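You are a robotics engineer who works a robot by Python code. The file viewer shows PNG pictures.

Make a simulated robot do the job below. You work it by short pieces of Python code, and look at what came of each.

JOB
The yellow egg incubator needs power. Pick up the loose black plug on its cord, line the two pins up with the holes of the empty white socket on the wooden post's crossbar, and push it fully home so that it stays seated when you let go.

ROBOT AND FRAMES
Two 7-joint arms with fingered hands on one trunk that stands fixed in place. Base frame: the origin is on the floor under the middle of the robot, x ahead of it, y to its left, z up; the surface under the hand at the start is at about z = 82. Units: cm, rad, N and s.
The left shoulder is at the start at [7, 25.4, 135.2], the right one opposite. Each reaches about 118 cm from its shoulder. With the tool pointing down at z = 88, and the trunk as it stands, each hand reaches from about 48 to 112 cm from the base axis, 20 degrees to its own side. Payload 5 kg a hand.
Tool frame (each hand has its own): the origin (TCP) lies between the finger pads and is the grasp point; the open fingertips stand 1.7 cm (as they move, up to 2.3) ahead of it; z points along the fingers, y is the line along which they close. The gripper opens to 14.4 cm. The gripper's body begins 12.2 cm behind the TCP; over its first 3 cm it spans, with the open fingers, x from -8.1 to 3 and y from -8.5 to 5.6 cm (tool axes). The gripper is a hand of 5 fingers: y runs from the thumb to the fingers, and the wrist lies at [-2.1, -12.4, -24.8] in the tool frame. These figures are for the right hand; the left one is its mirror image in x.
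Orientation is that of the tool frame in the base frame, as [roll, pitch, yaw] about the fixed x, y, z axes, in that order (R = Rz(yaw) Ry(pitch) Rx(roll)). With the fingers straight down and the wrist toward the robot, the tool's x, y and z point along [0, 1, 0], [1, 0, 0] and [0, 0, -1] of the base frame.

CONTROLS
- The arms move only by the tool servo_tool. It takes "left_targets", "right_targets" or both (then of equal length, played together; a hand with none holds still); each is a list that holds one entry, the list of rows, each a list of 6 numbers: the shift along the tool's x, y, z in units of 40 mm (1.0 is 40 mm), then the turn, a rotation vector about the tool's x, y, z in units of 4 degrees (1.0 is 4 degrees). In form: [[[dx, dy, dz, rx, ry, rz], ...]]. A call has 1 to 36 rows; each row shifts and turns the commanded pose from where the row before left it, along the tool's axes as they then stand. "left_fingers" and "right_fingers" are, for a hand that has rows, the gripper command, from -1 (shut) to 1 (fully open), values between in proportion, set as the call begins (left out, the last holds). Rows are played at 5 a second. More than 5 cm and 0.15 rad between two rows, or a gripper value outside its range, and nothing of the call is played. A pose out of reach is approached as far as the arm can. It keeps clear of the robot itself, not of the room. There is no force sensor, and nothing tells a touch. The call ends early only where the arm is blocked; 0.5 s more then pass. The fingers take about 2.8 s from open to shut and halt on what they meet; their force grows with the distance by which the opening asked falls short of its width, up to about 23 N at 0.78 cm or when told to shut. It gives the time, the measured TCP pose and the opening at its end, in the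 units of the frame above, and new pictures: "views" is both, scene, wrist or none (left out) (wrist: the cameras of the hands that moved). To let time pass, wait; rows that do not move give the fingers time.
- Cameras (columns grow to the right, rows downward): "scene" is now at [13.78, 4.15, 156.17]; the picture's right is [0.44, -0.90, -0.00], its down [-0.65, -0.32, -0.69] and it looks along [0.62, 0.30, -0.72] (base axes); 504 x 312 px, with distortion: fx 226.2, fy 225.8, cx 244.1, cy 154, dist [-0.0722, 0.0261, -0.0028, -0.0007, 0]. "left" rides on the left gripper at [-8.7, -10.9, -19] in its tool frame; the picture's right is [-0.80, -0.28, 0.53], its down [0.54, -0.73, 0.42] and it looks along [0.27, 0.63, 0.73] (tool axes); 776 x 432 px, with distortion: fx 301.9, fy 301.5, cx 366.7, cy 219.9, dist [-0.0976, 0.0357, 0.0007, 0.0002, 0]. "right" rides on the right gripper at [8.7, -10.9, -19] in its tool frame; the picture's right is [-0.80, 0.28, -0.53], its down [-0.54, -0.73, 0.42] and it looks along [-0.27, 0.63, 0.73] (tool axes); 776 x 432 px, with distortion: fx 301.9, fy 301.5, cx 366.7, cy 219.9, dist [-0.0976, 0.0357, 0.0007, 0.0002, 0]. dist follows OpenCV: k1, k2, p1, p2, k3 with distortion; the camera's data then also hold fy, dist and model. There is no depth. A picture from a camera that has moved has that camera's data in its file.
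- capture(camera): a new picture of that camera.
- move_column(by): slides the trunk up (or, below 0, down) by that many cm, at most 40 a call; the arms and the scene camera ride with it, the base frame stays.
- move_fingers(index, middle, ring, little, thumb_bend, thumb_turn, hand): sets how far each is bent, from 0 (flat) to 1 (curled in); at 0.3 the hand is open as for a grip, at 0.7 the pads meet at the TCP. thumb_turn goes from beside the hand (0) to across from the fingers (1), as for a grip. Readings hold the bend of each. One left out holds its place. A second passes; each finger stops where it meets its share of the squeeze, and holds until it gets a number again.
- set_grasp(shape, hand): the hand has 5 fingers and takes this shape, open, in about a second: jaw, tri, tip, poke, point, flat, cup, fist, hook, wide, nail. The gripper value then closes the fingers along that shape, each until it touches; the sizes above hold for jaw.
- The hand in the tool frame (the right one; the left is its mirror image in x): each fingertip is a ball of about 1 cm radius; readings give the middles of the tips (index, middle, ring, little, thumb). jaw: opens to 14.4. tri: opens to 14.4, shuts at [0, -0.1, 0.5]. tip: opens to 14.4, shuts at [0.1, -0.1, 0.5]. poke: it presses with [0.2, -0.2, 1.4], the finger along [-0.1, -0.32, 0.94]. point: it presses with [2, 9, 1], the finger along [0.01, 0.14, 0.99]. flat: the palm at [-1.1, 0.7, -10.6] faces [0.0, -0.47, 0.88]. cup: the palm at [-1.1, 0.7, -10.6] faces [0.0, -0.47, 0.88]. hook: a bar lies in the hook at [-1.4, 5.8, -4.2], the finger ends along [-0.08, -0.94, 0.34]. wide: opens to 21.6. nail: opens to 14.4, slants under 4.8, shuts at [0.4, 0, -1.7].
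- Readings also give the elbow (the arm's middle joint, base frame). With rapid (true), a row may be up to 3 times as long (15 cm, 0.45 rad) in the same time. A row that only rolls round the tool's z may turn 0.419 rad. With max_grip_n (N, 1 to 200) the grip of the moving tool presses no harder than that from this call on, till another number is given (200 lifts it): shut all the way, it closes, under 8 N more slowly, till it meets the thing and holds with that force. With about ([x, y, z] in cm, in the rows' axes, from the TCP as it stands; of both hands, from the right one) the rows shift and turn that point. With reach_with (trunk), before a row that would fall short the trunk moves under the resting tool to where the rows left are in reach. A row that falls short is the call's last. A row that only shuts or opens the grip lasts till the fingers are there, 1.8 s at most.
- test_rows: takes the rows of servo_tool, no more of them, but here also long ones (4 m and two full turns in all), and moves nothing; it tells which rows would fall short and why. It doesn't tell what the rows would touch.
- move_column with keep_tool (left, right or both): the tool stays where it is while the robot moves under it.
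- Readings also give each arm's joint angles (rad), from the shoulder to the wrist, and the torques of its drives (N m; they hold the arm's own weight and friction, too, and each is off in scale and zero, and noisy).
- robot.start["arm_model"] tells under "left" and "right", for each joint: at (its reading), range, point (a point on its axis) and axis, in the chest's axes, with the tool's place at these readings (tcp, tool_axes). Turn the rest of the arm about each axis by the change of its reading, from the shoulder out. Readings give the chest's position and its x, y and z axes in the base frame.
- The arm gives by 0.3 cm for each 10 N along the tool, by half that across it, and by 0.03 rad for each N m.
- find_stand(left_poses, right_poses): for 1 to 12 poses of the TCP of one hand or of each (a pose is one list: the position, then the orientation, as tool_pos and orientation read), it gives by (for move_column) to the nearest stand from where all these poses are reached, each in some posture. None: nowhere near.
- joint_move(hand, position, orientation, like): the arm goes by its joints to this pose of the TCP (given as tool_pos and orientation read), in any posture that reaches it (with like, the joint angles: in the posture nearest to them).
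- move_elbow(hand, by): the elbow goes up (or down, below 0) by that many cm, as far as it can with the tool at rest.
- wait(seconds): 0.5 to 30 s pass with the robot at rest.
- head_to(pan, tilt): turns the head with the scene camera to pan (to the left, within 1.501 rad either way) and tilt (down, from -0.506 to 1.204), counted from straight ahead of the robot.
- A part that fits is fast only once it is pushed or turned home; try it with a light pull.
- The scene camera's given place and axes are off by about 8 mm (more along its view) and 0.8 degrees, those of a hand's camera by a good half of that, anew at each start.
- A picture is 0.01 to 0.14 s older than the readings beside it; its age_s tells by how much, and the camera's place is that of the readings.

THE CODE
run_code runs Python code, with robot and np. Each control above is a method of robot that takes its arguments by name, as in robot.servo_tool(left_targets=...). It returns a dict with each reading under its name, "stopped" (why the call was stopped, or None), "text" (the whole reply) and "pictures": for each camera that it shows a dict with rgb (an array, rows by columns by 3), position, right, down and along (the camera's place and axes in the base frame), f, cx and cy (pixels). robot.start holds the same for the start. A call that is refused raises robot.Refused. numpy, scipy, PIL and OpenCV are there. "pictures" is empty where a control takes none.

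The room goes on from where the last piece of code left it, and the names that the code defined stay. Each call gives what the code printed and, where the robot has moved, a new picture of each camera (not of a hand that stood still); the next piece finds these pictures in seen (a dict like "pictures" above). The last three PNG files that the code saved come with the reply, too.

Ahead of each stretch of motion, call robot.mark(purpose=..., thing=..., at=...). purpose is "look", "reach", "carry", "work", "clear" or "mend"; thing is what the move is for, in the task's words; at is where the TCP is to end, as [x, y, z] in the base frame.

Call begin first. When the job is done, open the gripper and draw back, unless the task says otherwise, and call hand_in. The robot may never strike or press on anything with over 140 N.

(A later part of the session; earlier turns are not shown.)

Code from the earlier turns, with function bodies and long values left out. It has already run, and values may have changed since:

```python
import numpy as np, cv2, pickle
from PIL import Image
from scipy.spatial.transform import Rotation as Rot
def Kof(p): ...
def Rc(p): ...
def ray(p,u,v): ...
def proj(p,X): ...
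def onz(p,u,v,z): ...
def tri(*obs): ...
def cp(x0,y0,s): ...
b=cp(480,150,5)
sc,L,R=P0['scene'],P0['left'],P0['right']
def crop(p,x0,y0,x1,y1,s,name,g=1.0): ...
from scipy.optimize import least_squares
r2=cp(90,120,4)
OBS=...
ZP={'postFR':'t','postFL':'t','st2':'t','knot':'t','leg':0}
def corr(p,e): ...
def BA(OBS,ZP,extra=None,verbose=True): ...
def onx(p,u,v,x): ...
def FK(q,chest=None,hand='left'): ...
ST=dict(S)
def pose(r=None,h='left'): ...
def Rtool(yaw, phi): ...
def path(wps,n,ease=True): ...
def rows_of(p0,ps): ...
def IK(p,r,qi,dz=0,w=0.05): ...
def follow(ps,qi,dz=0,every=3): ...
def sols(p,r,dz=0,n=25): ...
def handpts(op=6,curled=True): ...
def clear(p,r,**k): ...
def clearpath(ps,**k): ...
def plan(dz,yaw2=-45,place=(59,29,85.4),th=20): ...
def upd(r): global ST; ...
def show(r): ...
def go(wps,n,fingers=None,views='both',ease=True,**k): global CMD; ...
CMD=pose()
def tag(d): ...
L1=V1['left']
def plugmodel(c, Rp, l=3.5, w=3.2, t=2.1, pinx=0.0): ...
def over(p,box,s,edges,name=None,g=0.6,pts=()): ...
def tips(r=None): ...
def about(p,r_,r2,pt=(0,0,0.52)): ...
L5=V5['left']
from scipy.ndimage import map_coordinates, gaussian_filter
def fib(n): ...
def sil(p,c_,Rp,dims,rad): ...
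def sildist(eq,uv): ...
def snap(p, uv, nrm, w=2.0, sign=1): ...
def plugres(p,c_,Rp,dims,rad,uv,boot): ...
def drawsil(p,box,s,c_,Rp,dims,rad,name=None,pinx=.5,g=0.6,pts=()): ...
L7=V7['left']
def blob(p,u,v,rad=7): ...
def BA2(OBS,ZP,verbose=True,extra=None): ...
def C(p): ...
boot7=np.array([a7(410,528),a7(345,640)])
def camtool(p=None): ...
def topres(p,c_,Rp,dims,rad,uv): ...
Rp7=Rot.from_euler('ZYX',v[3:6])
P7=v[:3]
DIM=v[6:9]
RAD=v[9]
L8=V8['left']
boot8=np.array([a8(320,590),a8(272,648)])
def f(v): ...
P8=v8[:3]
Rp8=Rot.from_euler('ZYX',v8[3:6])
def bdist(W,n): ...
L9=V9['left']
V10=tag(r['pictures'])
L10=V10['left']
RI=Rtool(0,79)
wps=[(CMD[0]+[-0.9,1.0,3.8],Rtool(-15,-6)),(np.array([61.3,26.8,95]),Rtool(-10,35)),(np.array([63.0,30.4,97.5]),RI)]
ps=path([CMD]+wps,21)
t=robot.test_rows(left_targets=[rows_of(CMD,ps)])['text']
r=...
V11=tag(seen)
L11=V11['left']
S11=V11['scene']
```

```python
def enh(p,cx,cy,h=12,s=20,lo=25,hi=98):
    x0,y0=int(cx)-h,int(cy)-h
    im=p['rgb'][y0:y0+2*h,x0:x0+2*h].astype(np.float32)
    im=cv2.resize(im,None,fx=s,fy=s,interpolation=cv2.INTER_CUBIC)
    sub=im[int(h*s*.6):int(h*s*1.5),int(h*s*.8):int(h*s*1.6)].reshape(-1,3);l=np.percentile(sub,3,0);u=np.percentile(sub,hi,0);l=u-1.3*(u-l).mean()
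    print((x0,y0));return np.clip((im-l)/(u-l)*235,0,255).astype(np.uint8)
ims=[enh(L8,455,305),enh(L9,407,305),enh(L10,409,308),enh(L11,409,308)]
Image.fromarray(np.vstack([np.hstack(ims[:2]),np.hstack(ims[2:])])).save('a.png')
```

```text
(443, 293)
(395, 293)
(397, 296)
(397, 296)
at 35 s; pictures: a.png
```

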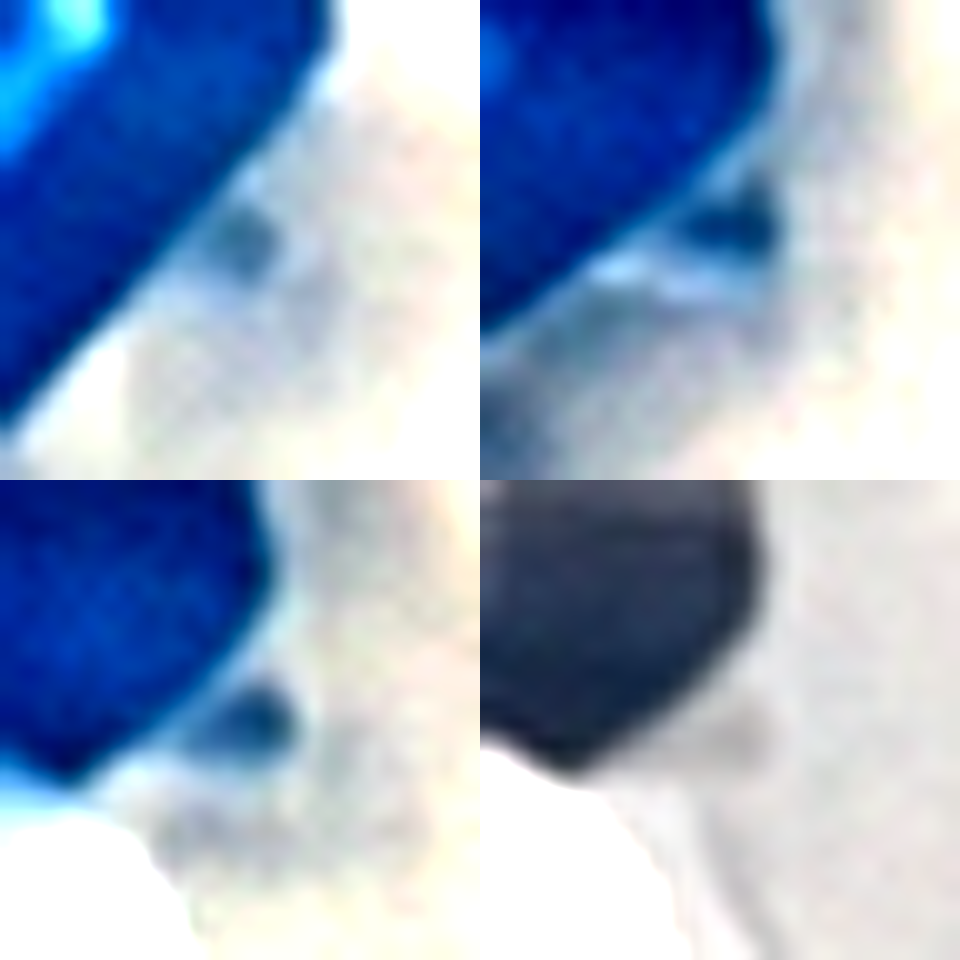

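```python
a11=cp(340,250,9);b11=cp(380,200,5);a9=cp(330,230,7)
hl=blob(L11,*a11(767,380),5);hr=blob(L11,*a11(846,548),5);print(hl,hr)
OBS['holeL'].append((L11,*hl));OBS['holeR'].append((L11,*hr))
OBS['barTF'].append((L11,*b11(938,948)));OBS['barTB'].append((L11,*b11(974,932)))
OBS['plateTL'].append((L11,*b11(325,198)));OBS['plateTR'].append((L11,*b11(563,608)))
OBS['barBF']+=[(L9,398,181),(L10,398.5,181.5)]
MORE=[L8,L9,L10,L11]
E,X,zt,NN=BA2(OBS,ZP)
def edgepts(p,c_,Rp,dims,rad,keep,w=2.0):
    u=sil(p,c_,Rp,dims,rad)[0];u=np.vstack([u,u[:1]]);d=np.r_[0,np.cumsum(np.linalg.norm(np.diff(u,axis=0),axis=1))]
    t=np.arange(0,d[-1],2.0);f_=lambda t:np.c_[np.interp(t%d[-1],d,u[:,0]),np.interp(t%d[-1],d,u[:,1])]
    q_=f_(t);tg=f_(t+.7)-f_(t-.7);n=np.c_[tg[:,1],-tg[:,0]];n/=np.linalg.norm(n,axis=1)[:,None]
    n*=np.sign(((q_-q_.mean(0))*n).sum(1))[:,None]
    g=p['rgb'].astype(float)[...,:2].mean(2);out=[]
    for a_,n_ in zip(q_,n):
        if not keep(*a_): continue
        s_=np.linspace(-w-1,w+1,61);v=map_coordinates(g,[a_[1]+s_*n_[1],a_[0]+s_*n_[0]],order=3)
        dv=gaussian_filter(np.gradient(v),4)[10:-10];i=np.argmax(dv)
        if dv[i]*10>5 and 0<i<len(dv)-1: out.append(a_+s_[10+i]*n_)
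    return np.array(out)
def pin(c_,Rp,dims,px,pl,side=-1): return Rp.apply([px,side*.95,-dims[2]/2-pl+0.2])+c_
CL7,CL8,CL9=C(L7),C(L8),C(L9);T11=camtool(L11);T10=camtool(L10)
uv11=np.array([a11(*q_) for q_ in ((355,124),(420,126),(480,137),(522,160),(560,235),(600,330),(632,410),(638,455),(620,500),(580,530),(300,165),(240,222),(170,283),(120,335),(113,365),(128,430),(143,490))])
Rt11=Rtool(0,79).inv()*Rot.from_euler('y',-90,degrees=True)
def f(v): return np.r_[np.array(plugres(T11,v[:3],Rt11*Rot.from_rotvec(v[3:]),DIM,RAD,uv11,None))/.4,(v[1]+.275)/.1,v[3:]/.1]
s=least_squares(f,np.r_[0,-.28,.8,0,0,0],x_scale=.1);v11=s.x;print(v11[:3],np.degrees(v11[3:]))
k11=lambda u,v:not(v>305 and u<404) 
e7=edgepts(CL7,P7,Rp7,DIM,RAD,lambda u,v:not(v>294 and 378<u<397))
e8=edgepts(CL8,P8,Rp8,DIM,RAD,lambda u,v:not(v>305 and u<416))
e9=edgepts(CL9,P8,Rp8,DIM,RAD,lambda u,v:not(v>300 and u<362))
e11=edgepts(T11,v11[:3],Rt11*Rot.from_rotvec(v11[3:]),DIM,RAD,k11)
e10=edgepts(T10,v11[:3],Rt11*Rot.from_rotvec(v11[3:]),DIM,RAD,k11)
print([len(e) for e in (e7,e8,e9,e10,e11)])
def un(v): return v[:3],v[3],v[4],v[5],(v[6:9],Rot.from_euler('ZYX',v[9:12])),(v[12:15],Rot.from_euler('ZYX',v[15:18])),v[18:21],(v[21:24],Rt11*Rot.from_rotvec(v[24:27])),(v[27:30],Rt11*Rot.from_rotvec(v[30:33]))
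def f(v):
    d,rad,px,pl,A7,A8,d9,A10,A11=un(v);A9=(A8[0]+d9,A8[1]);sg=0.45
    r=[np.array(plugres(CL7,*A7,d,rad,e7,boot7))/sg,np.array(plugres(CL8,*A8,d,rad,e8,boot8))/sg,np.array(plugres(CL9,*A9,d,rad,e9,None))/sg,np.array(plugres(T10,*A10,d,rad,e10,None))/sg,np.array(plugres(T11,*A11,d,rad,e11,None))/sg]
    for P_,A,uv in ((CL8,A8,(454.25,305.25)),(CL9,A9,(407.0,304.75)),(T10,A10,(408.9,308.25)),(T11,A11,(408.65,308.25))): r.append((proj(P_,pin(*A,d,px,pl))[0]-uv)/0.5)
    r+=[d9/0.12,[(v[22]+.275)/.12,(v[28]-v[22])/.03,(pl-1.9)/.1,v[11]/.015,v[17]/.015,(pin(*A8,d,px,pl)[2]-.2-82)/.15,(pin(*A7,d,px,pl)[2]-.2-82)/.15],(v[30:33]-v[24:27])/.02,(v[27:30]-v[21:24])/.05]
    return np.concatenate(r)
s=least_squares(f,np.r_[DIM,RAD,.2,1.9,P7,Rp7.as_euler('ZYX'),P8,Rp8.as_euler('ZYX'),0,0,0,v11,v11],x_scale=.1,loss='soft_l1');v=s.x;sd=np.sqrt(np.diag(np.linalg.inv(s.jac.T@s.jac)))
print('cost',s.cost,'dims',v[:6],sd[:6]);print(v[6:9],np.degrees(v[9:12]),v[12:15],np.degrees(v[15:18]),v[18:21])
print('L10',v[21:24],np.degrees(v[24:27]),'L11',v[27:30],np.degrees(v[30:33]),'sd',sd[27:30],np.degrees(sd[30:33]))
DIM,RAD,PX,PLEN,_,_,_,A10,A11=un(v)
im=drawsil(T11,(340,250,460,350),9,*A11,DIM,RAD,None,pinx=PX,g=.5)
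for u in e11: cv2.circle(im,tuple(np.round((u+.5-[340,250])*9).astype(int).tolist()),2,(255,0,0),-1)
Image.fromarray(im).save('a.png')
CL11=C(L11)
def b2t(Xb,Cp,Tp): return Rc(Tp)@np.linalg.solve(Rc(Cp),np.array(Xb)-Cp['position'])+Tp['position']
for n,sd_ in (('holeR',-1),('holeL',1)):
    h=b2t(X[n],CL11,T11);tp=pin(*A11,DIM,PX,PLEN+.2,sd_);print(n,'hole-tip in base axes',CMD[1].apply(h-tp))
Rreal=Rot.from_matrix(Rc(CL11)@np.linalg.inv(Rc(T11)));print('tool rot err',np.degrees((Rreal*CMD[1].inv()).as_rotvec()))
print('plug axes in base',(Rreal*A11[1]).as_matrix().T*100)
```

```text
(np.float64(424.7594698694711), np.float64(291.97029350270304)) (np.float64(433.56500278948664), np.float64(310.5668314530127))
zt 81.8565377391081 cost 33.69916873695109
scene [ 0.34  0.05 -0.33] [0.07 0.37 0.14] sd [0.35 0.35 0.45] [0.23 0.24 0.25]
left [-0.48  0.04  0.64] [ 0.24 -0.21 -0.08] sd [0.08 0.07 0.11] [0.13 0.14 0.15]
right [-0.09 -0.07 -0.27] [-0.02  0.02  0.05] sd [0.23 0.19 0.19] [0.18 0.18 0.2 ]
holeL [69.86 31.01 97.79] [0.3, 0.1, 0.1, 0.1, 0.1, 0.0, 0.1, 0.1, 0.1]
holeR [69.85 29.11 97.8 ] [0.2, 0.1, 0.1, 0.1, 0.1, 0.1, 0.1, 0.1, 0.1]
barTF [ 70.93  20.11 103.74] [0.6, 0.6, 0.5, 1.2, 1.1, 0.4, 0.3, 0.8, 0.2, 0.3]
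barBF [70.91 20.05 91.92] [0.5, 0.5, 0.3, 0.6, 0.6, 0.4, 0.2, 0.1, 0.2, 0.4, 0.8, 0.2, 0.3]
crate [59.93 19.98 86.08] [0.4, 0.2, 2.7, 0.3]
[ 0.2  -0.36  0.74] [-3.54 -1.92  1.82]
[72, 80, 83, 61, 51]
cost 21.88769235211253 dims [ 3.91  3.51  2.35  0.58 -0.02  1.92] [0.03 0.02 0.03 0.03 0.05 0.05]
[62.01 23.37 85.15] [-27.53   0.66   0.13] [63.23 21.67 85.04] [-14.45  -3.69  -0.43] [-0.15  0.18 -0.02]
L10 [ 0.27 -0.32  0.77] [-0.41 -5.73  0.46] L11 [ 0.24 -0.33  0.79] [ 0.15 -4.53  0.93] sd [0.05 0.06 0.11] [0.78 0.81 0.57]
holeR hole-tip in base axes [3.09 0.   0.32]
holeL hole-tip in base axes [3.1  0.01 0.34]
tool rot err [ 0.19  0.08 -0.01]
plug axes in base [[ -7.76   1.3   99.69]
 [ -0.17  99.99  -1.31]
 [-99.7   -0.27  -7.76]]
at 35 s; pictures: a.png
```

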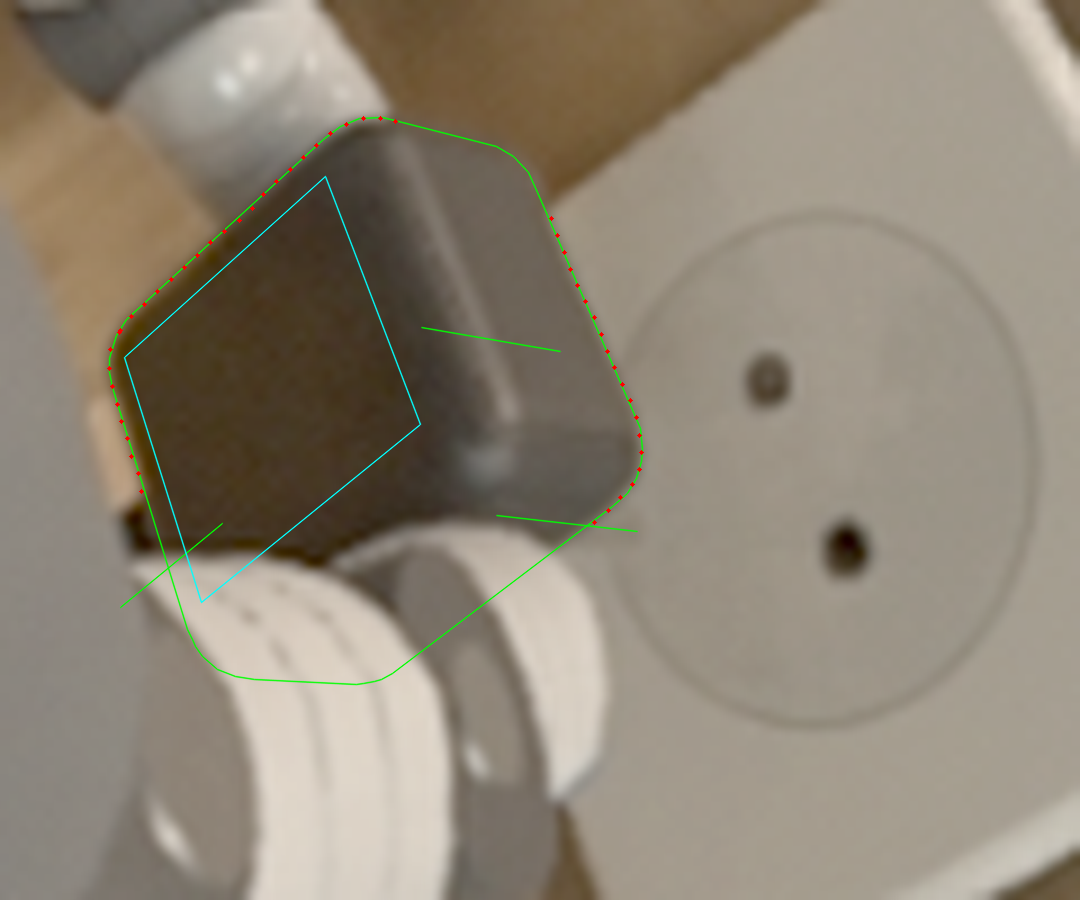

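```python
CR=C(R);CL=C(L)
print('seam',onz(CR,*r2(0,478),82),onz(CR,*r2(893,938),82))
print('bar top front edge',onz(CL,*b(759,162),103.74),onz(CL,379,327,103.74),' L11',onz(CL11,*b11(938,948),103.74),onz(CL11,*b11(335,5),103.74))
print(X['plateTL'],X['plateTR'],X['plateBL'])
Rwant=Rot.from_euler('y',-90,degrees=True)
def target(A,Cp,Tp,gap,gain=1.0):
    Rreal=Rot.from_matrix(Rc(Cp)@np.linalg.inv(Rc(Tp)))
    tip=(pin(*A,DIM,0,PLEN+.2,1)+pin(*A,DIM,0,PLEN+.2,-1))/2
    h=b2t((X['holeL']+X['holeR'])/2,Cp,Tp);d=Rreal.apply(h-tip)
    dR=Rwant*(Rreal*A[1]).inv();print('hole-tip',d,'turn',np.degrees(dR.as_rotvec()))
    Rn=Rot.from_rotvec(dR.as_rotvec()*gain)*CMD[1]
    return CMD[0]+CMD[1].apply(tip)+d-[gap,0,0]-Rn.apply(tip),Rn
tg=target(A11,CL11,T11,0.8);print(tg[0],CMD[0])
robot.mark(purpose='work',thing='line the plug pins up with the socket holes',at=tg[0].round(1).tolist())
r=go([tg],5)
```

```text
seam [85.02 32.09 82.  ] [ 85.4  -16.34  82.  ]
bar top front edge [ 70.93  20.18 103.74] [ 70.76  63.94 103.74]  L11 [ 70.96  20.09 103.74] [ 71.01  38.26 103.74]
[ 70.11  34.29 101.8 ] [ 70.2   25.94 101.91] [69.96 34.1  93.73]
hole-tip [3.1  0.01 0.31] turn [ 0.75  4.45 -0.13]
[65.32 30.41 98.11] [63.  30.4 97.5]
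err [-0.07 -0.12  0.14] [-0.07  0.16 -0.1 ]
stopped None t 36.3
left_tool_pos [65.25, 30.29, 98.25]
left_orientation [3.098, 1.298, 3.095]
left_opening 2.69
left_bend [0.62, 1.0, 1.0, 1.0, 0.61, 1.0]
left_fingertips [[-0.03, 2.25, 0.57], [1.22, -0.3, -8.47], [3.6, -0.56, -9.31], [5.21, -0.75, -10.0], [-0.02, -2.8, 0.38]]
left_joint angles [-0.044, 0.52, -0.635, 2.054, -0.963, -1.449, 2.829]
left_joint torques [20.22, 7.39, 8.56, 12.41, -5.37, 0.39, -0.22]
left_elbow [7.84, 46.93, 101.65]
chest position [0.61, 0.15, 143.15]
at 36 s; pictures: scene, left
```

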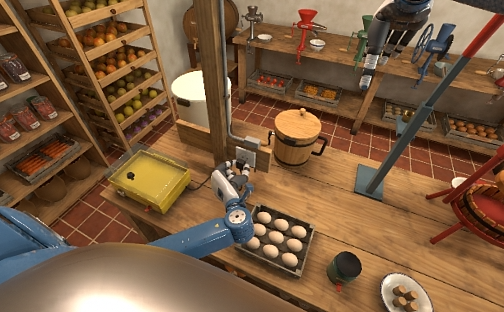

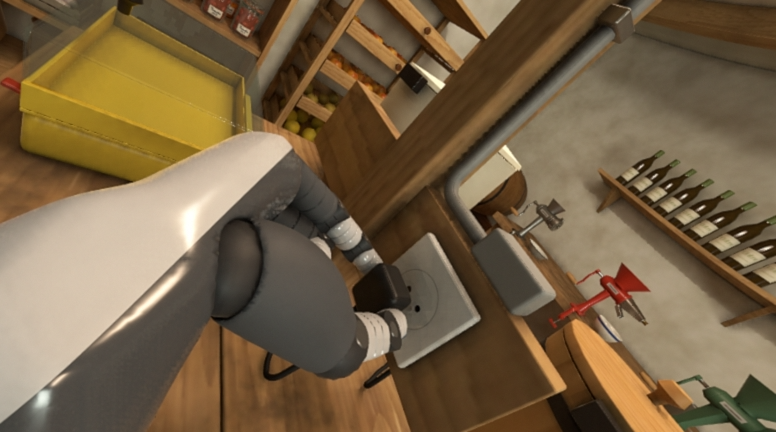

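```python
V12=tag(seen);L12=V12['left'];S12=V12['scene']
crop(L12,380,270,450,335,14,'a.png',0.6)
crop(L12,380,200,600,420,5,'b.png',0.6)
crop(S12,225,140,265,185,22,'c.png',0.6)
```

```text
at 36 s; pictures: a.png, b.png, c.png
```

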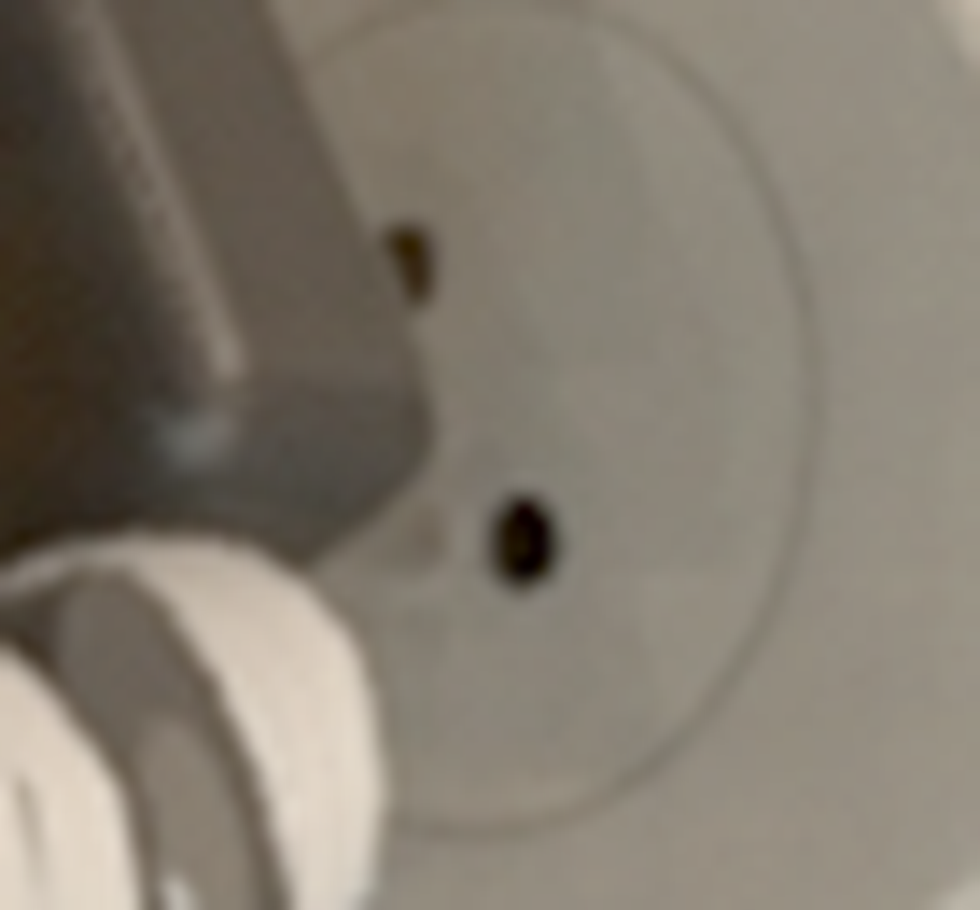

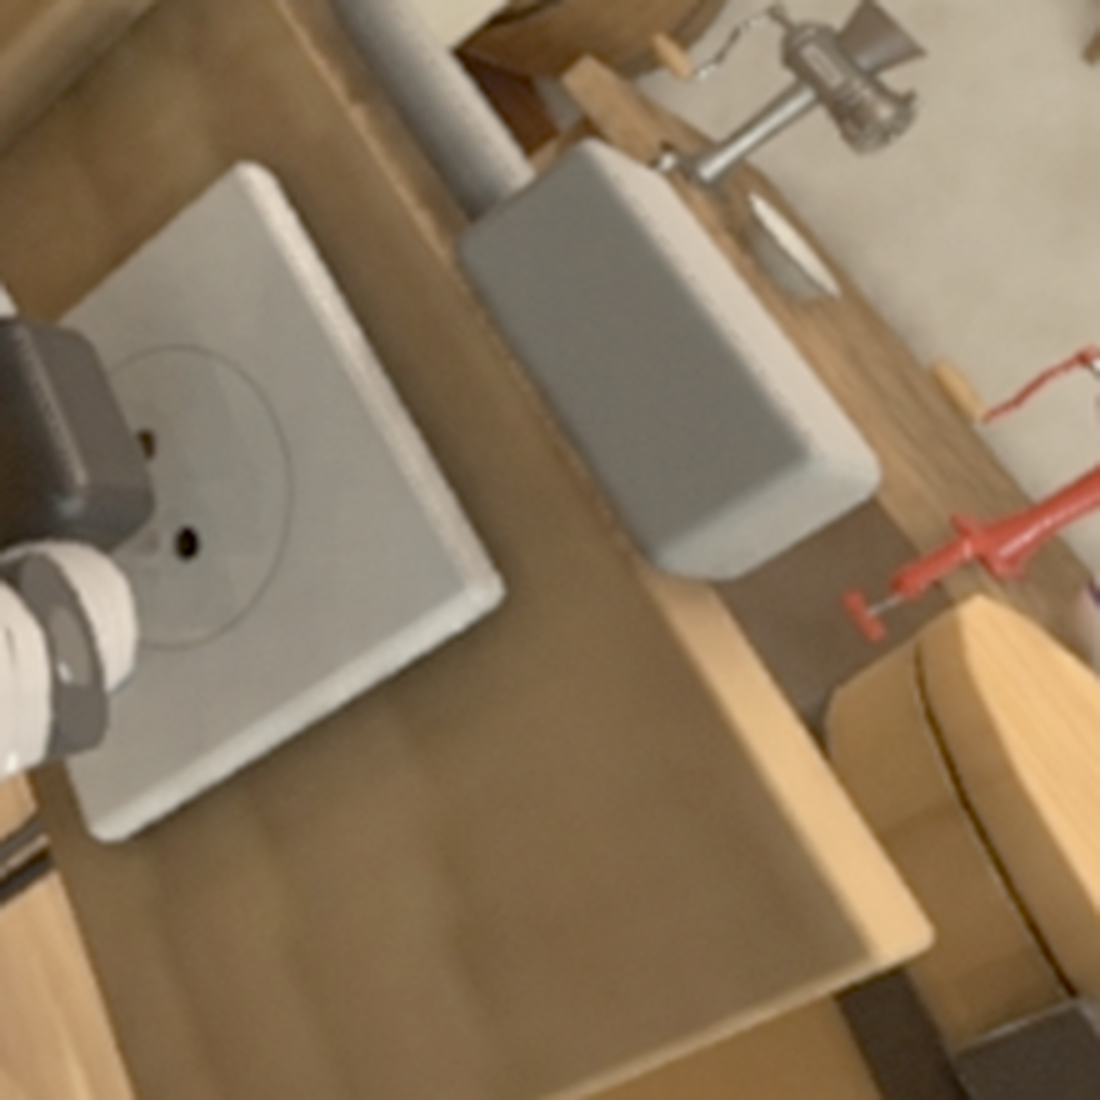

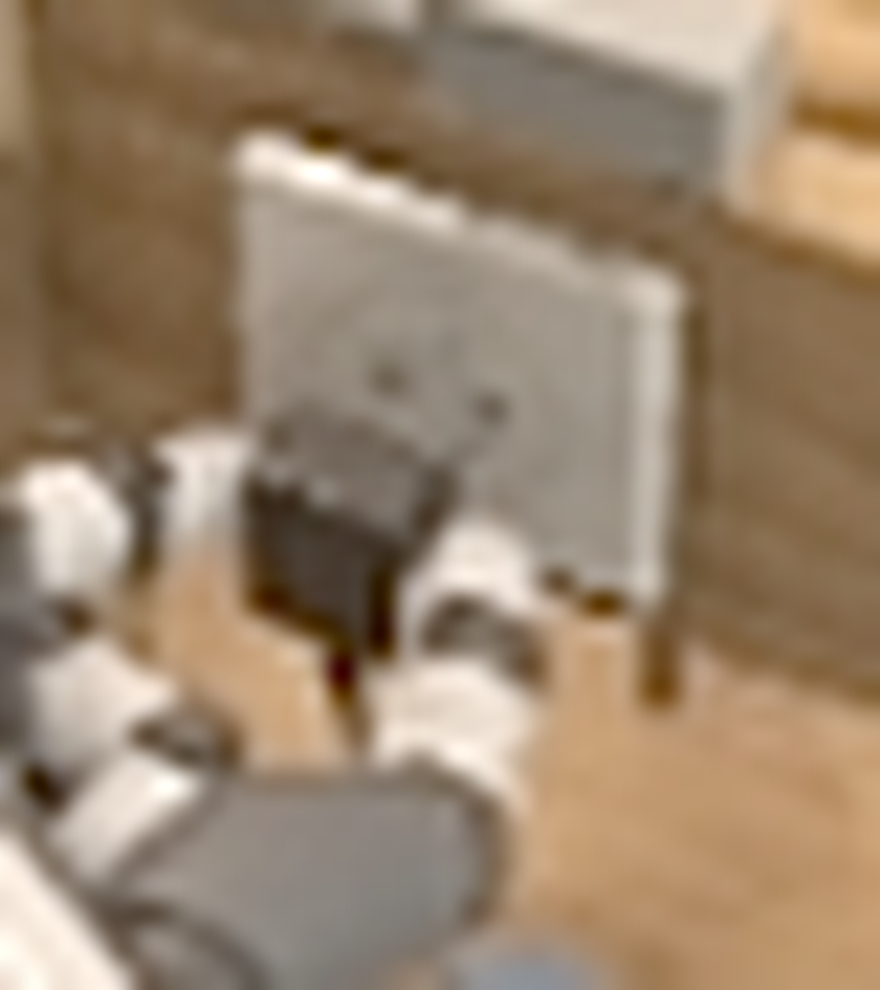

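```python
a12=cp(380,270,14);b12=cp(380,200,5)
hr=blob(L12,*a12(523,541),4.2);print(hr,a12(523,541))
OBS['holeR'].append((L12,*hr))
OBS['barTF'].append((L12,*b12(880,967)));OBS['barTB'].append((L12,*b12(936,940)))
OBS['plateTL'].append((L12,*b12(238,160)));OBS['plateTR'].append((L12,*b12(480,595)))
MORE.append(L12)
E,X,zt,NN=BA2(OBS,ZP)
CL12=C(L12);T12=camtool(L12)
def refit(Tp,A,tipuv=None):
    e=edgepts(Tp,*A,DIM,RAD,k11)
    def f(v):
        B=(A[0]+v[:3],A[1]*Rot.from_rotvec(v[3:]))
        r=[np.array(plugres(Tp,*B,DIM,RAD,e,None))/.45,v[:3]/.1,v[3:]/.05]
        if tipuv is not None:r.append((proj(Tp,pin(*B,DIM,0,PLEN))[0]-tipuv)/.5)
        return np.concatenate(r)
    v=least_squares(f,np.zeros(6),x_scale=.1,loss='soft_l1').x;print('plug moved in hand',v[:3],np.degrees(v[3:]),len(e))
    return (A[0]+v[:3],A[1]*Rot.from_rotvec(v[3:]))
A12=refit(T12,A11,a12(412,537))
tg=target(A12,CL12,T12,0.0)
tipR=pin(*A12,DIM,0,PLEN+.2);print('near pin',CMD[1].apply(b2t(X['holeR'],CL12,T12)-tipR),proj(T12,tipR),proj(T12,tipR+CMD[1].inv().apply([.8,0,0])),hr)
print('ray',ray(CL12,*hr)[1])
cB=Rc(CL12)@np.linalg.solve(Rc(T12),A12[0]-T12['position'])+CL12['position'];Rreal=Rot.from_matrix(Rc(CL12)@np.linalg.inv(Rc(T12)))
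CS12=C(S12);off=np.mean([np.array(cp(225,140,22)(*u))-proj(CS12,X[n])[0] for u,n in (((387,377),'holeL'),((490,408),'holeR'))],0);CS12['cx']+=off[0];CS12['cy']+=off[1];print(off)
drawsil(CS12,(225,140,265,185),22,cB,Rreal*A12[1],DIM,RAD,'c.png',pinx=0,pts=[X['holeL'],X['holeR']]);
drawsil(CL12,(345,255,450,335),10,cB,Rreal*A12[1],DIM,RAD,'a.png',pinx=0,pts=[X['holeL'],X['holeR']]);
```

```text
(np.float64(416.8665573514484), np.float64(308.2443585539158)) (416.85714285714283, 308.14285714285717)
zt 81.85616260262172 cost 38.075888883992214
scene [ 0.34  0.05 -0.39] [0.08 0.37 0.16] sd [0.35 0.35 0.45] [0.23 0.24 0.25]
left [-0.48  0.05  0.61] [ 0.3  -0.24 -0.03] sd [0.08 0.07 0.11] [0.13 0.14 0.14]
right [-0.06 -0.06 -0.27] [-0.02  0.02  0.06] sd [0.23 0.19 0.19] [0.18 0.18 0.2 ]
holeL [69.86 31.01 97.82] [0.3, 0.1, 0.1, 0.1, 0.1, 0.0, 0.1, 0.1, 0.1]
holeR [69.85 29.1  97.83] [0.2, 0.1, 0.1, 0.1, 0.1, 0.1, 0.1, 0.1, 0.1, 0.1]
barTF [ 70.92  20.07 103.76] [0.7, 0.9, 0.4, 1.1, 1.0, 0.6, 0.5, 1.0, 0.2, 0.2, 0.7]
barBF [70.9  20.03 91.93] [0.5, 0.6, 0.4, 0.6, 0.5, 0.4, 0.2, 0.1, 0.2, 0.4, 0.8, 0.2, 0.3]
crate [59.91 19.98 86.09] [0.4, 0.1, 2.6, 0.3]
plug moved in hand [ 0.01  0.   -0.01] [-0.04 -0.49 -0.36] 54
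hole-tip [0.79 0.04 0.02] turn [0.01 0.3  0.13]
near pin [0.79 0.03 0.03] [[410.68 308.24]] [[416.8  308.93]] (np.float64(416.8665573514484), np.float64(308.2443585539158))
ray [ 0.79  0.35 -0.51]
[-0.17  0.07]
at 36 s; pictures: c.png, a.png
```

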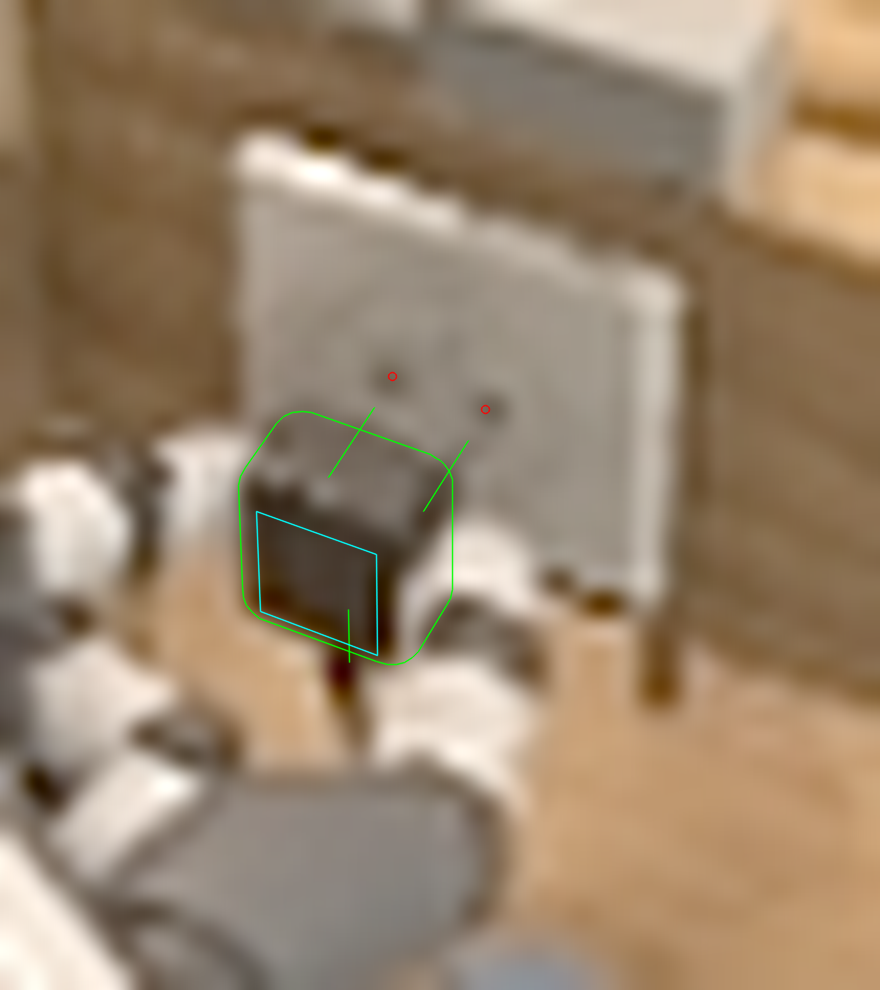

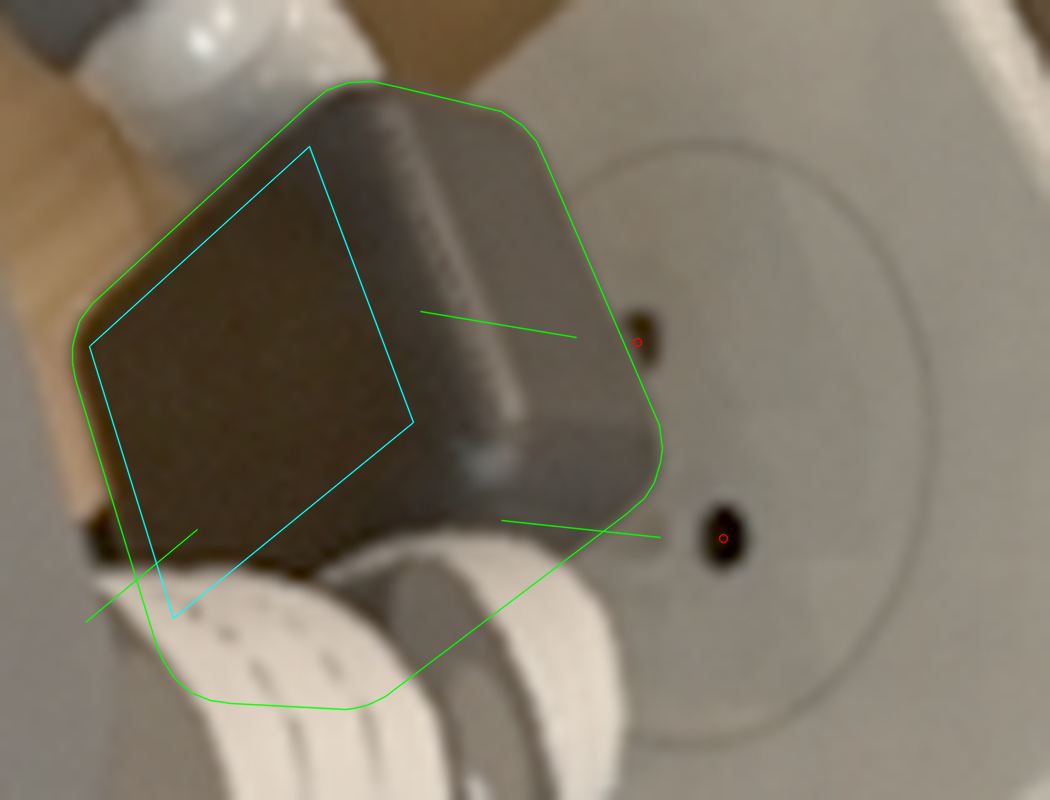

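```python
E0=tg # pose at which the tips are at the plate's face
robot.mark(purpose='work',thing='push the black plug into the socket',at=(E0[0]+[1.9,0,0]).round(1).tolist())
r=go([(E0[0]+[-0.3,0,0],E0[1]),(E0[0]+[0.4,0,0],E0[1])],5)
V13=tag(r['pictures']);L13=V13['left']
T13=camtool(L13);A13=refit(T13,A12)
crop(L13,345,255,450,335,10,'a.png',0.6)
print('expected hole px',proj(T13,pin(*A12,DIM,0,PLEN+.2-0.4)))
```

```text
err [ 0.01 -0.13  0.21] [-0.24 -0.31 -0.44]
stopped None t 37.6
left_tool_pos [66.52, 30.31, 98.36]
left_orientation [3.108, 1.301, 3.101]
left_opening 2.68
left_bend [0.62, 1.0, 1.0, 1.0, 0.61, 1.0]
left_fingertips [[-0.02, 2.14, 0.63], [1.22, -0.3, -8.47], [3.6, -0.56, -9.31], [5.21, -0.75, -10.0], [-0.02, -2.8, 0.38]]
left_joint angles [-0.024, 0.51, -0.628, 2.032, -0.953, -1.436, 2.824]
left_joint torques [22.4, 7.04, 9.62, 11.87, -5.32, 0.54, -0.25]
left_elbow [8.76, 46.63, 101.42]
chest position [0.58, 0.13, 143.16]
plug moved in hand [ 0.   -0.   -0.01] [-0.61 -0.05  0.93] 60
expected hole px [[407.48 307.91]]
at 38 s; pictures: scene, left, a.png
```

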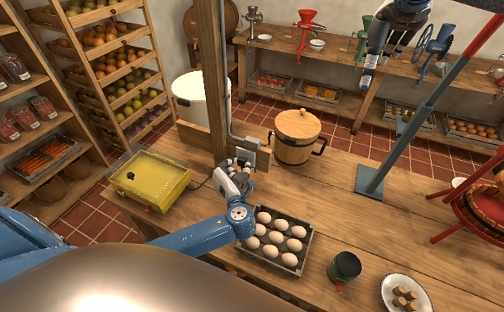

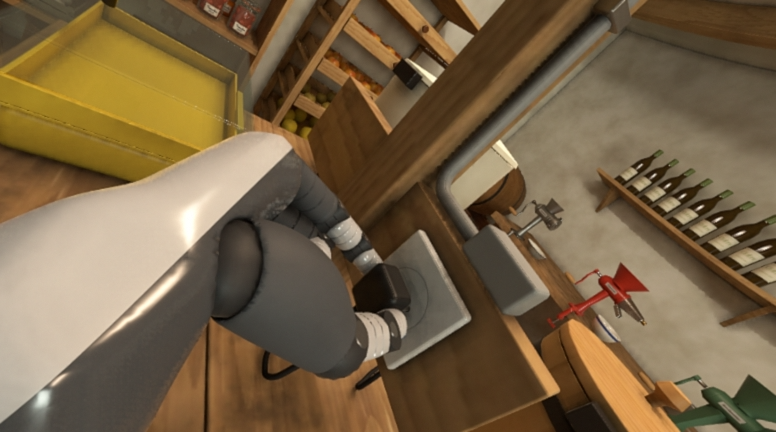

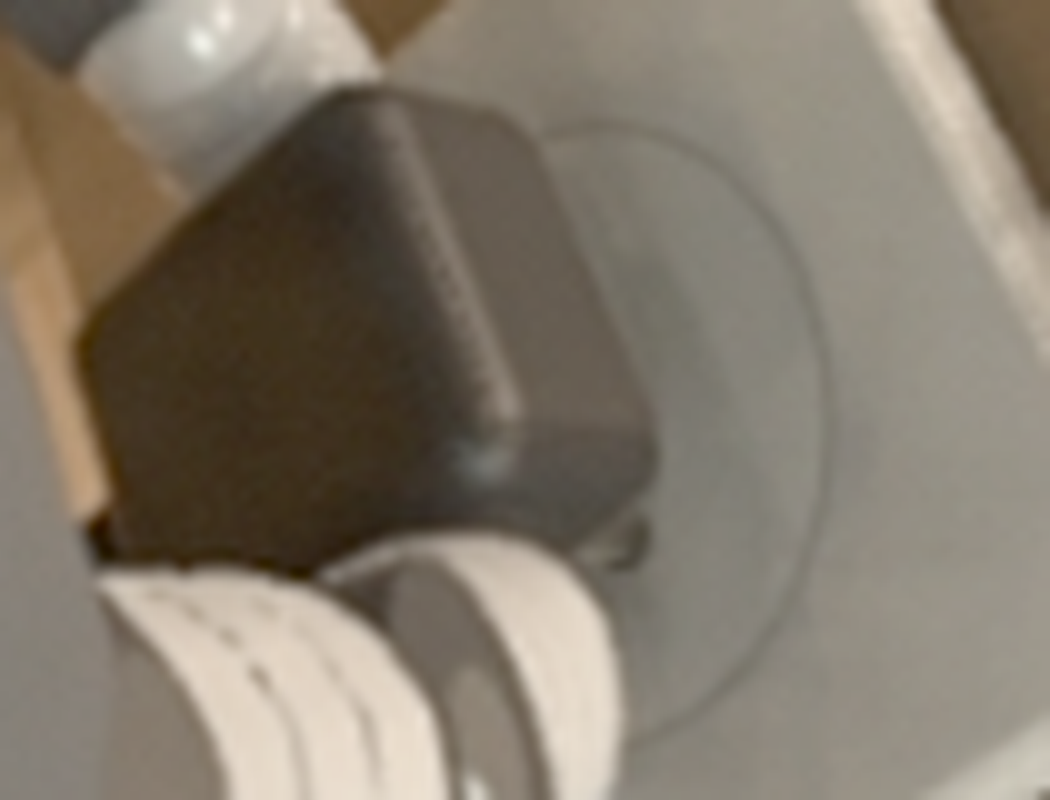

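```python
r=go([(E0[0]+[2.2,0,0],E0[1])],7)
V14=tag(r['pictures']);L14=V14['left']
T14=camtool(L14);A14=refit(T14,A13)
crop(L14,330,220,480,370,7,'a.png',0.6)
crop(V14['scene'],225,140,265,185,22,'c.png',0.6)
```

```text
err [-0.74 -0.21  0.25] [-0.28 -0.19 -0.26]
stopped None t 39.1
left_tool_pos [67.57, 30.23, 98.4]
left_orientation [3.111, 1.299, 3.107]
left_opening 2.69
left_bend [0.62, 1.0, 1.0, 1.0, 0.61, 1.0]
left_fingertips [[0.04, 2.37, 0.57], [1.22, -0.3, -8.47], [3.6, -0.56, -9.31], [5.21, -0.75, -10.0], [0.16, -2.77, 0.44]]
left_joint angles [-0.005, 0.496, -0.621, 2.011, -0.942, -1.424, 2.813]
left_joint torques [32.74, 6.28, 11.69, 10.81, -4.6, 2.59, -0.48]
left_elbow [9.89, 45.69, 101.26]
chest position [0.37, -0.0, 143.24]
plug moved in hand [ 0.02  0.02 -0.08] [ 1.1  -0.16 -1.08] 59
at 39 s; pictures: scene, left, a.png, c.png
```

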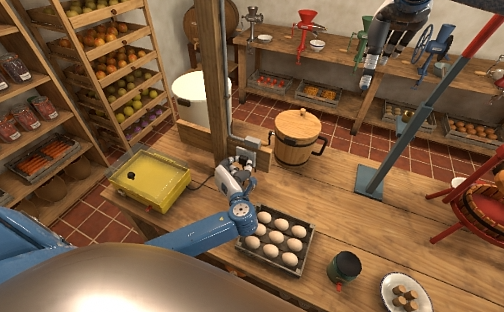

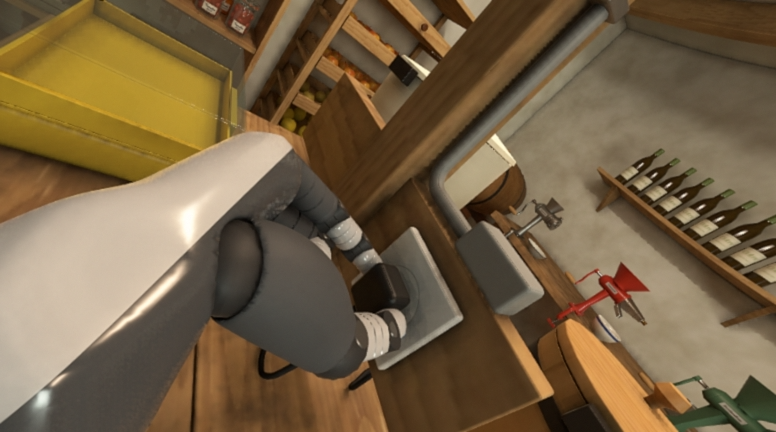

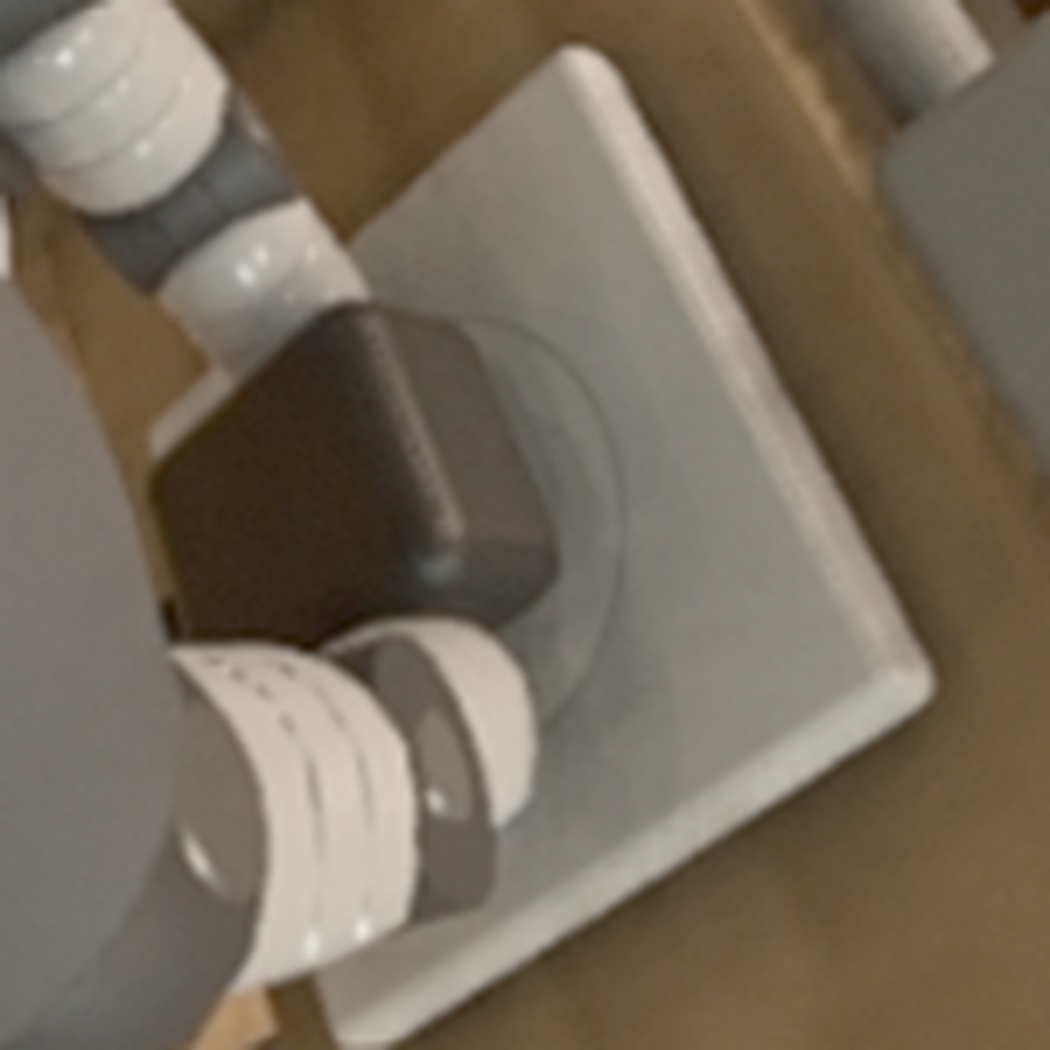

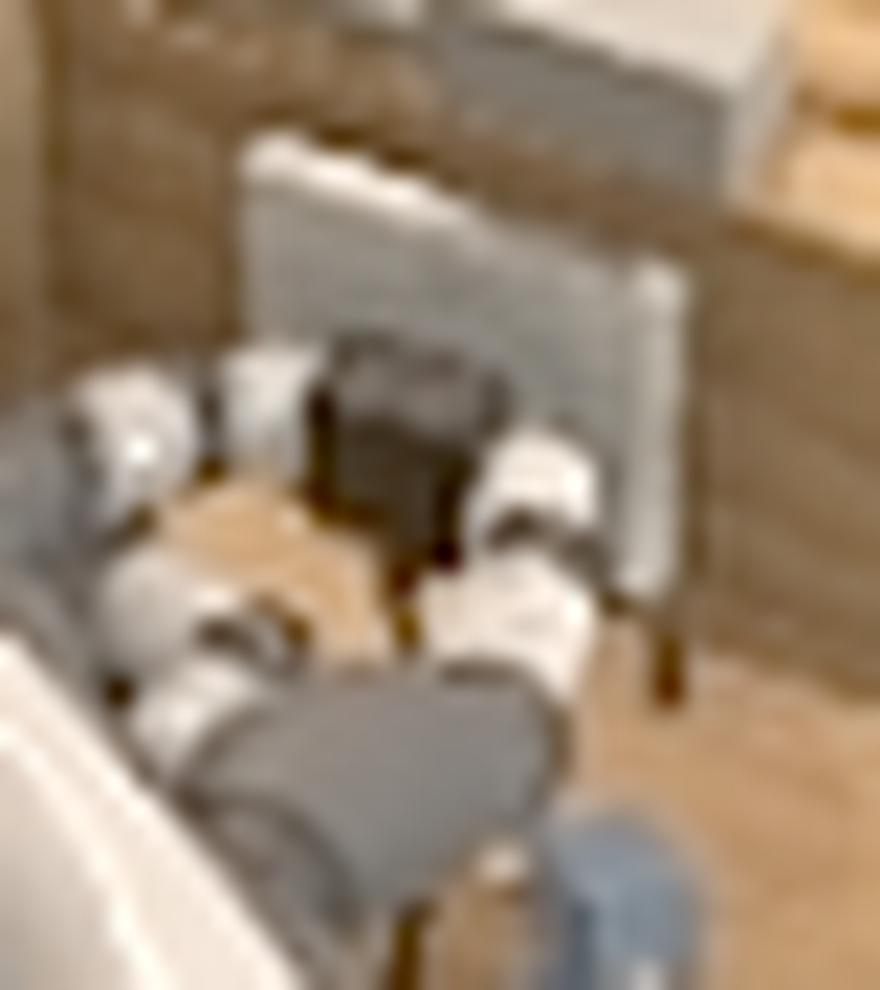

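```python
HC=(X['holeL']+X['holeR'])/2
def ringpts(p,rad=2.45,ang=None,w=3.0):
    g=gaussian_filter(p['rgb'].astype(float).mean(2),0.5);out=[]
    for t in np.radians(ang if ang is not None else np.arange(0,360,6)):
        e_=np.array([0,np.cos(t),np.sin(t)]);u=proj(p,[HC+rad*e_,HC+(rad+.1)*e_]);n=(u[1]-u[0]);n/=np.linalg.norm(n)
        s_=np.linspace(-w-2,w+2,101);v=map_coordinates(g,[u[0,1]+s_*n[1],u[0,0]+s_*n[0]],order=3)
        c_=(np.r_[v[20:],v[-20:]]+np.r_[v[:20],v[:-20]])/2-v;i=20+np.argmax(c_[20:-20])
        if 2<c_[i]<25 and np.ptp(v)<40: out.append(u[0]+s_[i]*n)
    return np.array(out)
def plres(p,uv,rad): return np.array([np.linalg.norm((onx(p,*u,HC[0])-HC)[1:])-rad for u in uv])
for P_ in (L5,L7,L11,L12):
    u=ringpts(C(P_));print(len(u),np.median(plres(C(P_),u,0)).round(3),np.std(plres(C(P_),u,0)).round(3))
RR=np.median(plres(C(L12),ringpts(C(L12)),0))
# plate outline model from the calibrated views
def plate_edges(p,c_,d,rad,keep): 
    q_=dict(p);q_['rgb']=255-p['rgb'];q_['rgb']=np.dstack([q_['rgb'][...,2]]*3);return edgepts(q_,c_,Rot.identity(),d,rad,keep,w=3.0)
pc0=HC+[.55,0,0];pd0=np.array([1.1,8.3,8.3])
EP=[(C(P_),plate_edges(C(P_),pc0,pd0,.3,k)) for P_,k in ((L5,lambda u,v:True),(L11,lambda u,v:u>412 or v<270),(L12,lambda u,v:u>410 or v<258 or v>355),(L1,lambda u,v:u>436))]
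def f(v): return np.concatenate([sildist(sil(p,v[:3],Rot.identity(),v[3:6],v[6])[1],e)/.4 for p,e in EP]+[[(v[0]-v[3]/2-HC[0])/.05,(v[6]-.3)/.1]])
s=least_squares(f,np.r_[pc0,pd0,.3],loss='soft_l1',x_scale=.1);PLT=s.x;print(s.cost,PLT,[len(e) for p,e in EP])
def locate(P_,keep,name=None,ang=np.arange(40,200,5)):
    Cp=C(P_);v=np.zeros(6)
    for it in range(2):
        q_=corr(Cp,v);e=plate_edges(q_,PLT[:3],PLT[3:6],PLT[6],keep);u=ringpts(q_,RR,ang)
        def f(v):
            q_=corr(Cp,v);return np.r_[sildist(sil(q_,PLT[:3],Rot.identity(),PLT[3:6],PLT[6])[1],e)/.4,plres(q_,u,RR)/.035,v[:3]/.12,v[3:]/.002]
        v=least_squares(f,v,loss='soft_l1',x_scale=np.r_[.1,.1,.1,.002,.002,.002]).x
    q_=corr(Cp,v);print('cam corr',v[:3],np.degrees(v[3:]),len(e),len(u))
    if name: over(q_,(330,210,480,380),6,[],name,pts=[onx(q_,*x,HC[0]) for x in np.vstack([e,u])])
    return q_
def gap(Cp,Tp,A):
    Rreal=Rot.from_matrix(Rc(Cp)@np.linalg.inv(Rc(Tp)));face=A[1].apply([0,0,-DIM[2]/2])+A[0]
    d=Rreal.apply(b2t(HC,Cp,Tp)-face);print('socket - plug face',d,'tilt',np.degrees((Rwant*(Rreal*A[1]).inv()).as_rotvec()))
    rr=ray(Cp,*proj(Cp,HC)[0])[1];k=(d[1:]@rr[1:])/(rr[1:]@rr[1:]);print('  gap if on axis',d-k*rr);return d
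kp=lambda u,v:u>412 or v<252 or v>360
gap(locate(L13,kp),T13,A13);gap(locate(L14,kp,'a.png'),T14,A14);
```

```text
60 2.489 0.01
60 2.495 0.006
53 2.478 0.067
43 2.502 0.086
47.49879952675347 [70.35 30.05 97.83  0.96  8.5   8.5   0.37] [232, 121, 123, 137]
cam corr [-0.03 -0.05 -0.01] [-0.05  0.02 -0.02] 121 32
socket - plug face [ 1.5   0.05 -0.04] tilt [0.91 0.54 0.79]
  gap if on axis [1.42 0.01 0.01]
cam corr [-0.14 -0.07 -0.04] [-0.04  0.02 -0.02] 120 27
socket - plug face [ 0.54  0.03 -0.07] tilt [-0.02  0.54 -0.36]
  gap if on axis [ 0.46 -0.02 -0.01]
at 39 s; pictures: a.png
```

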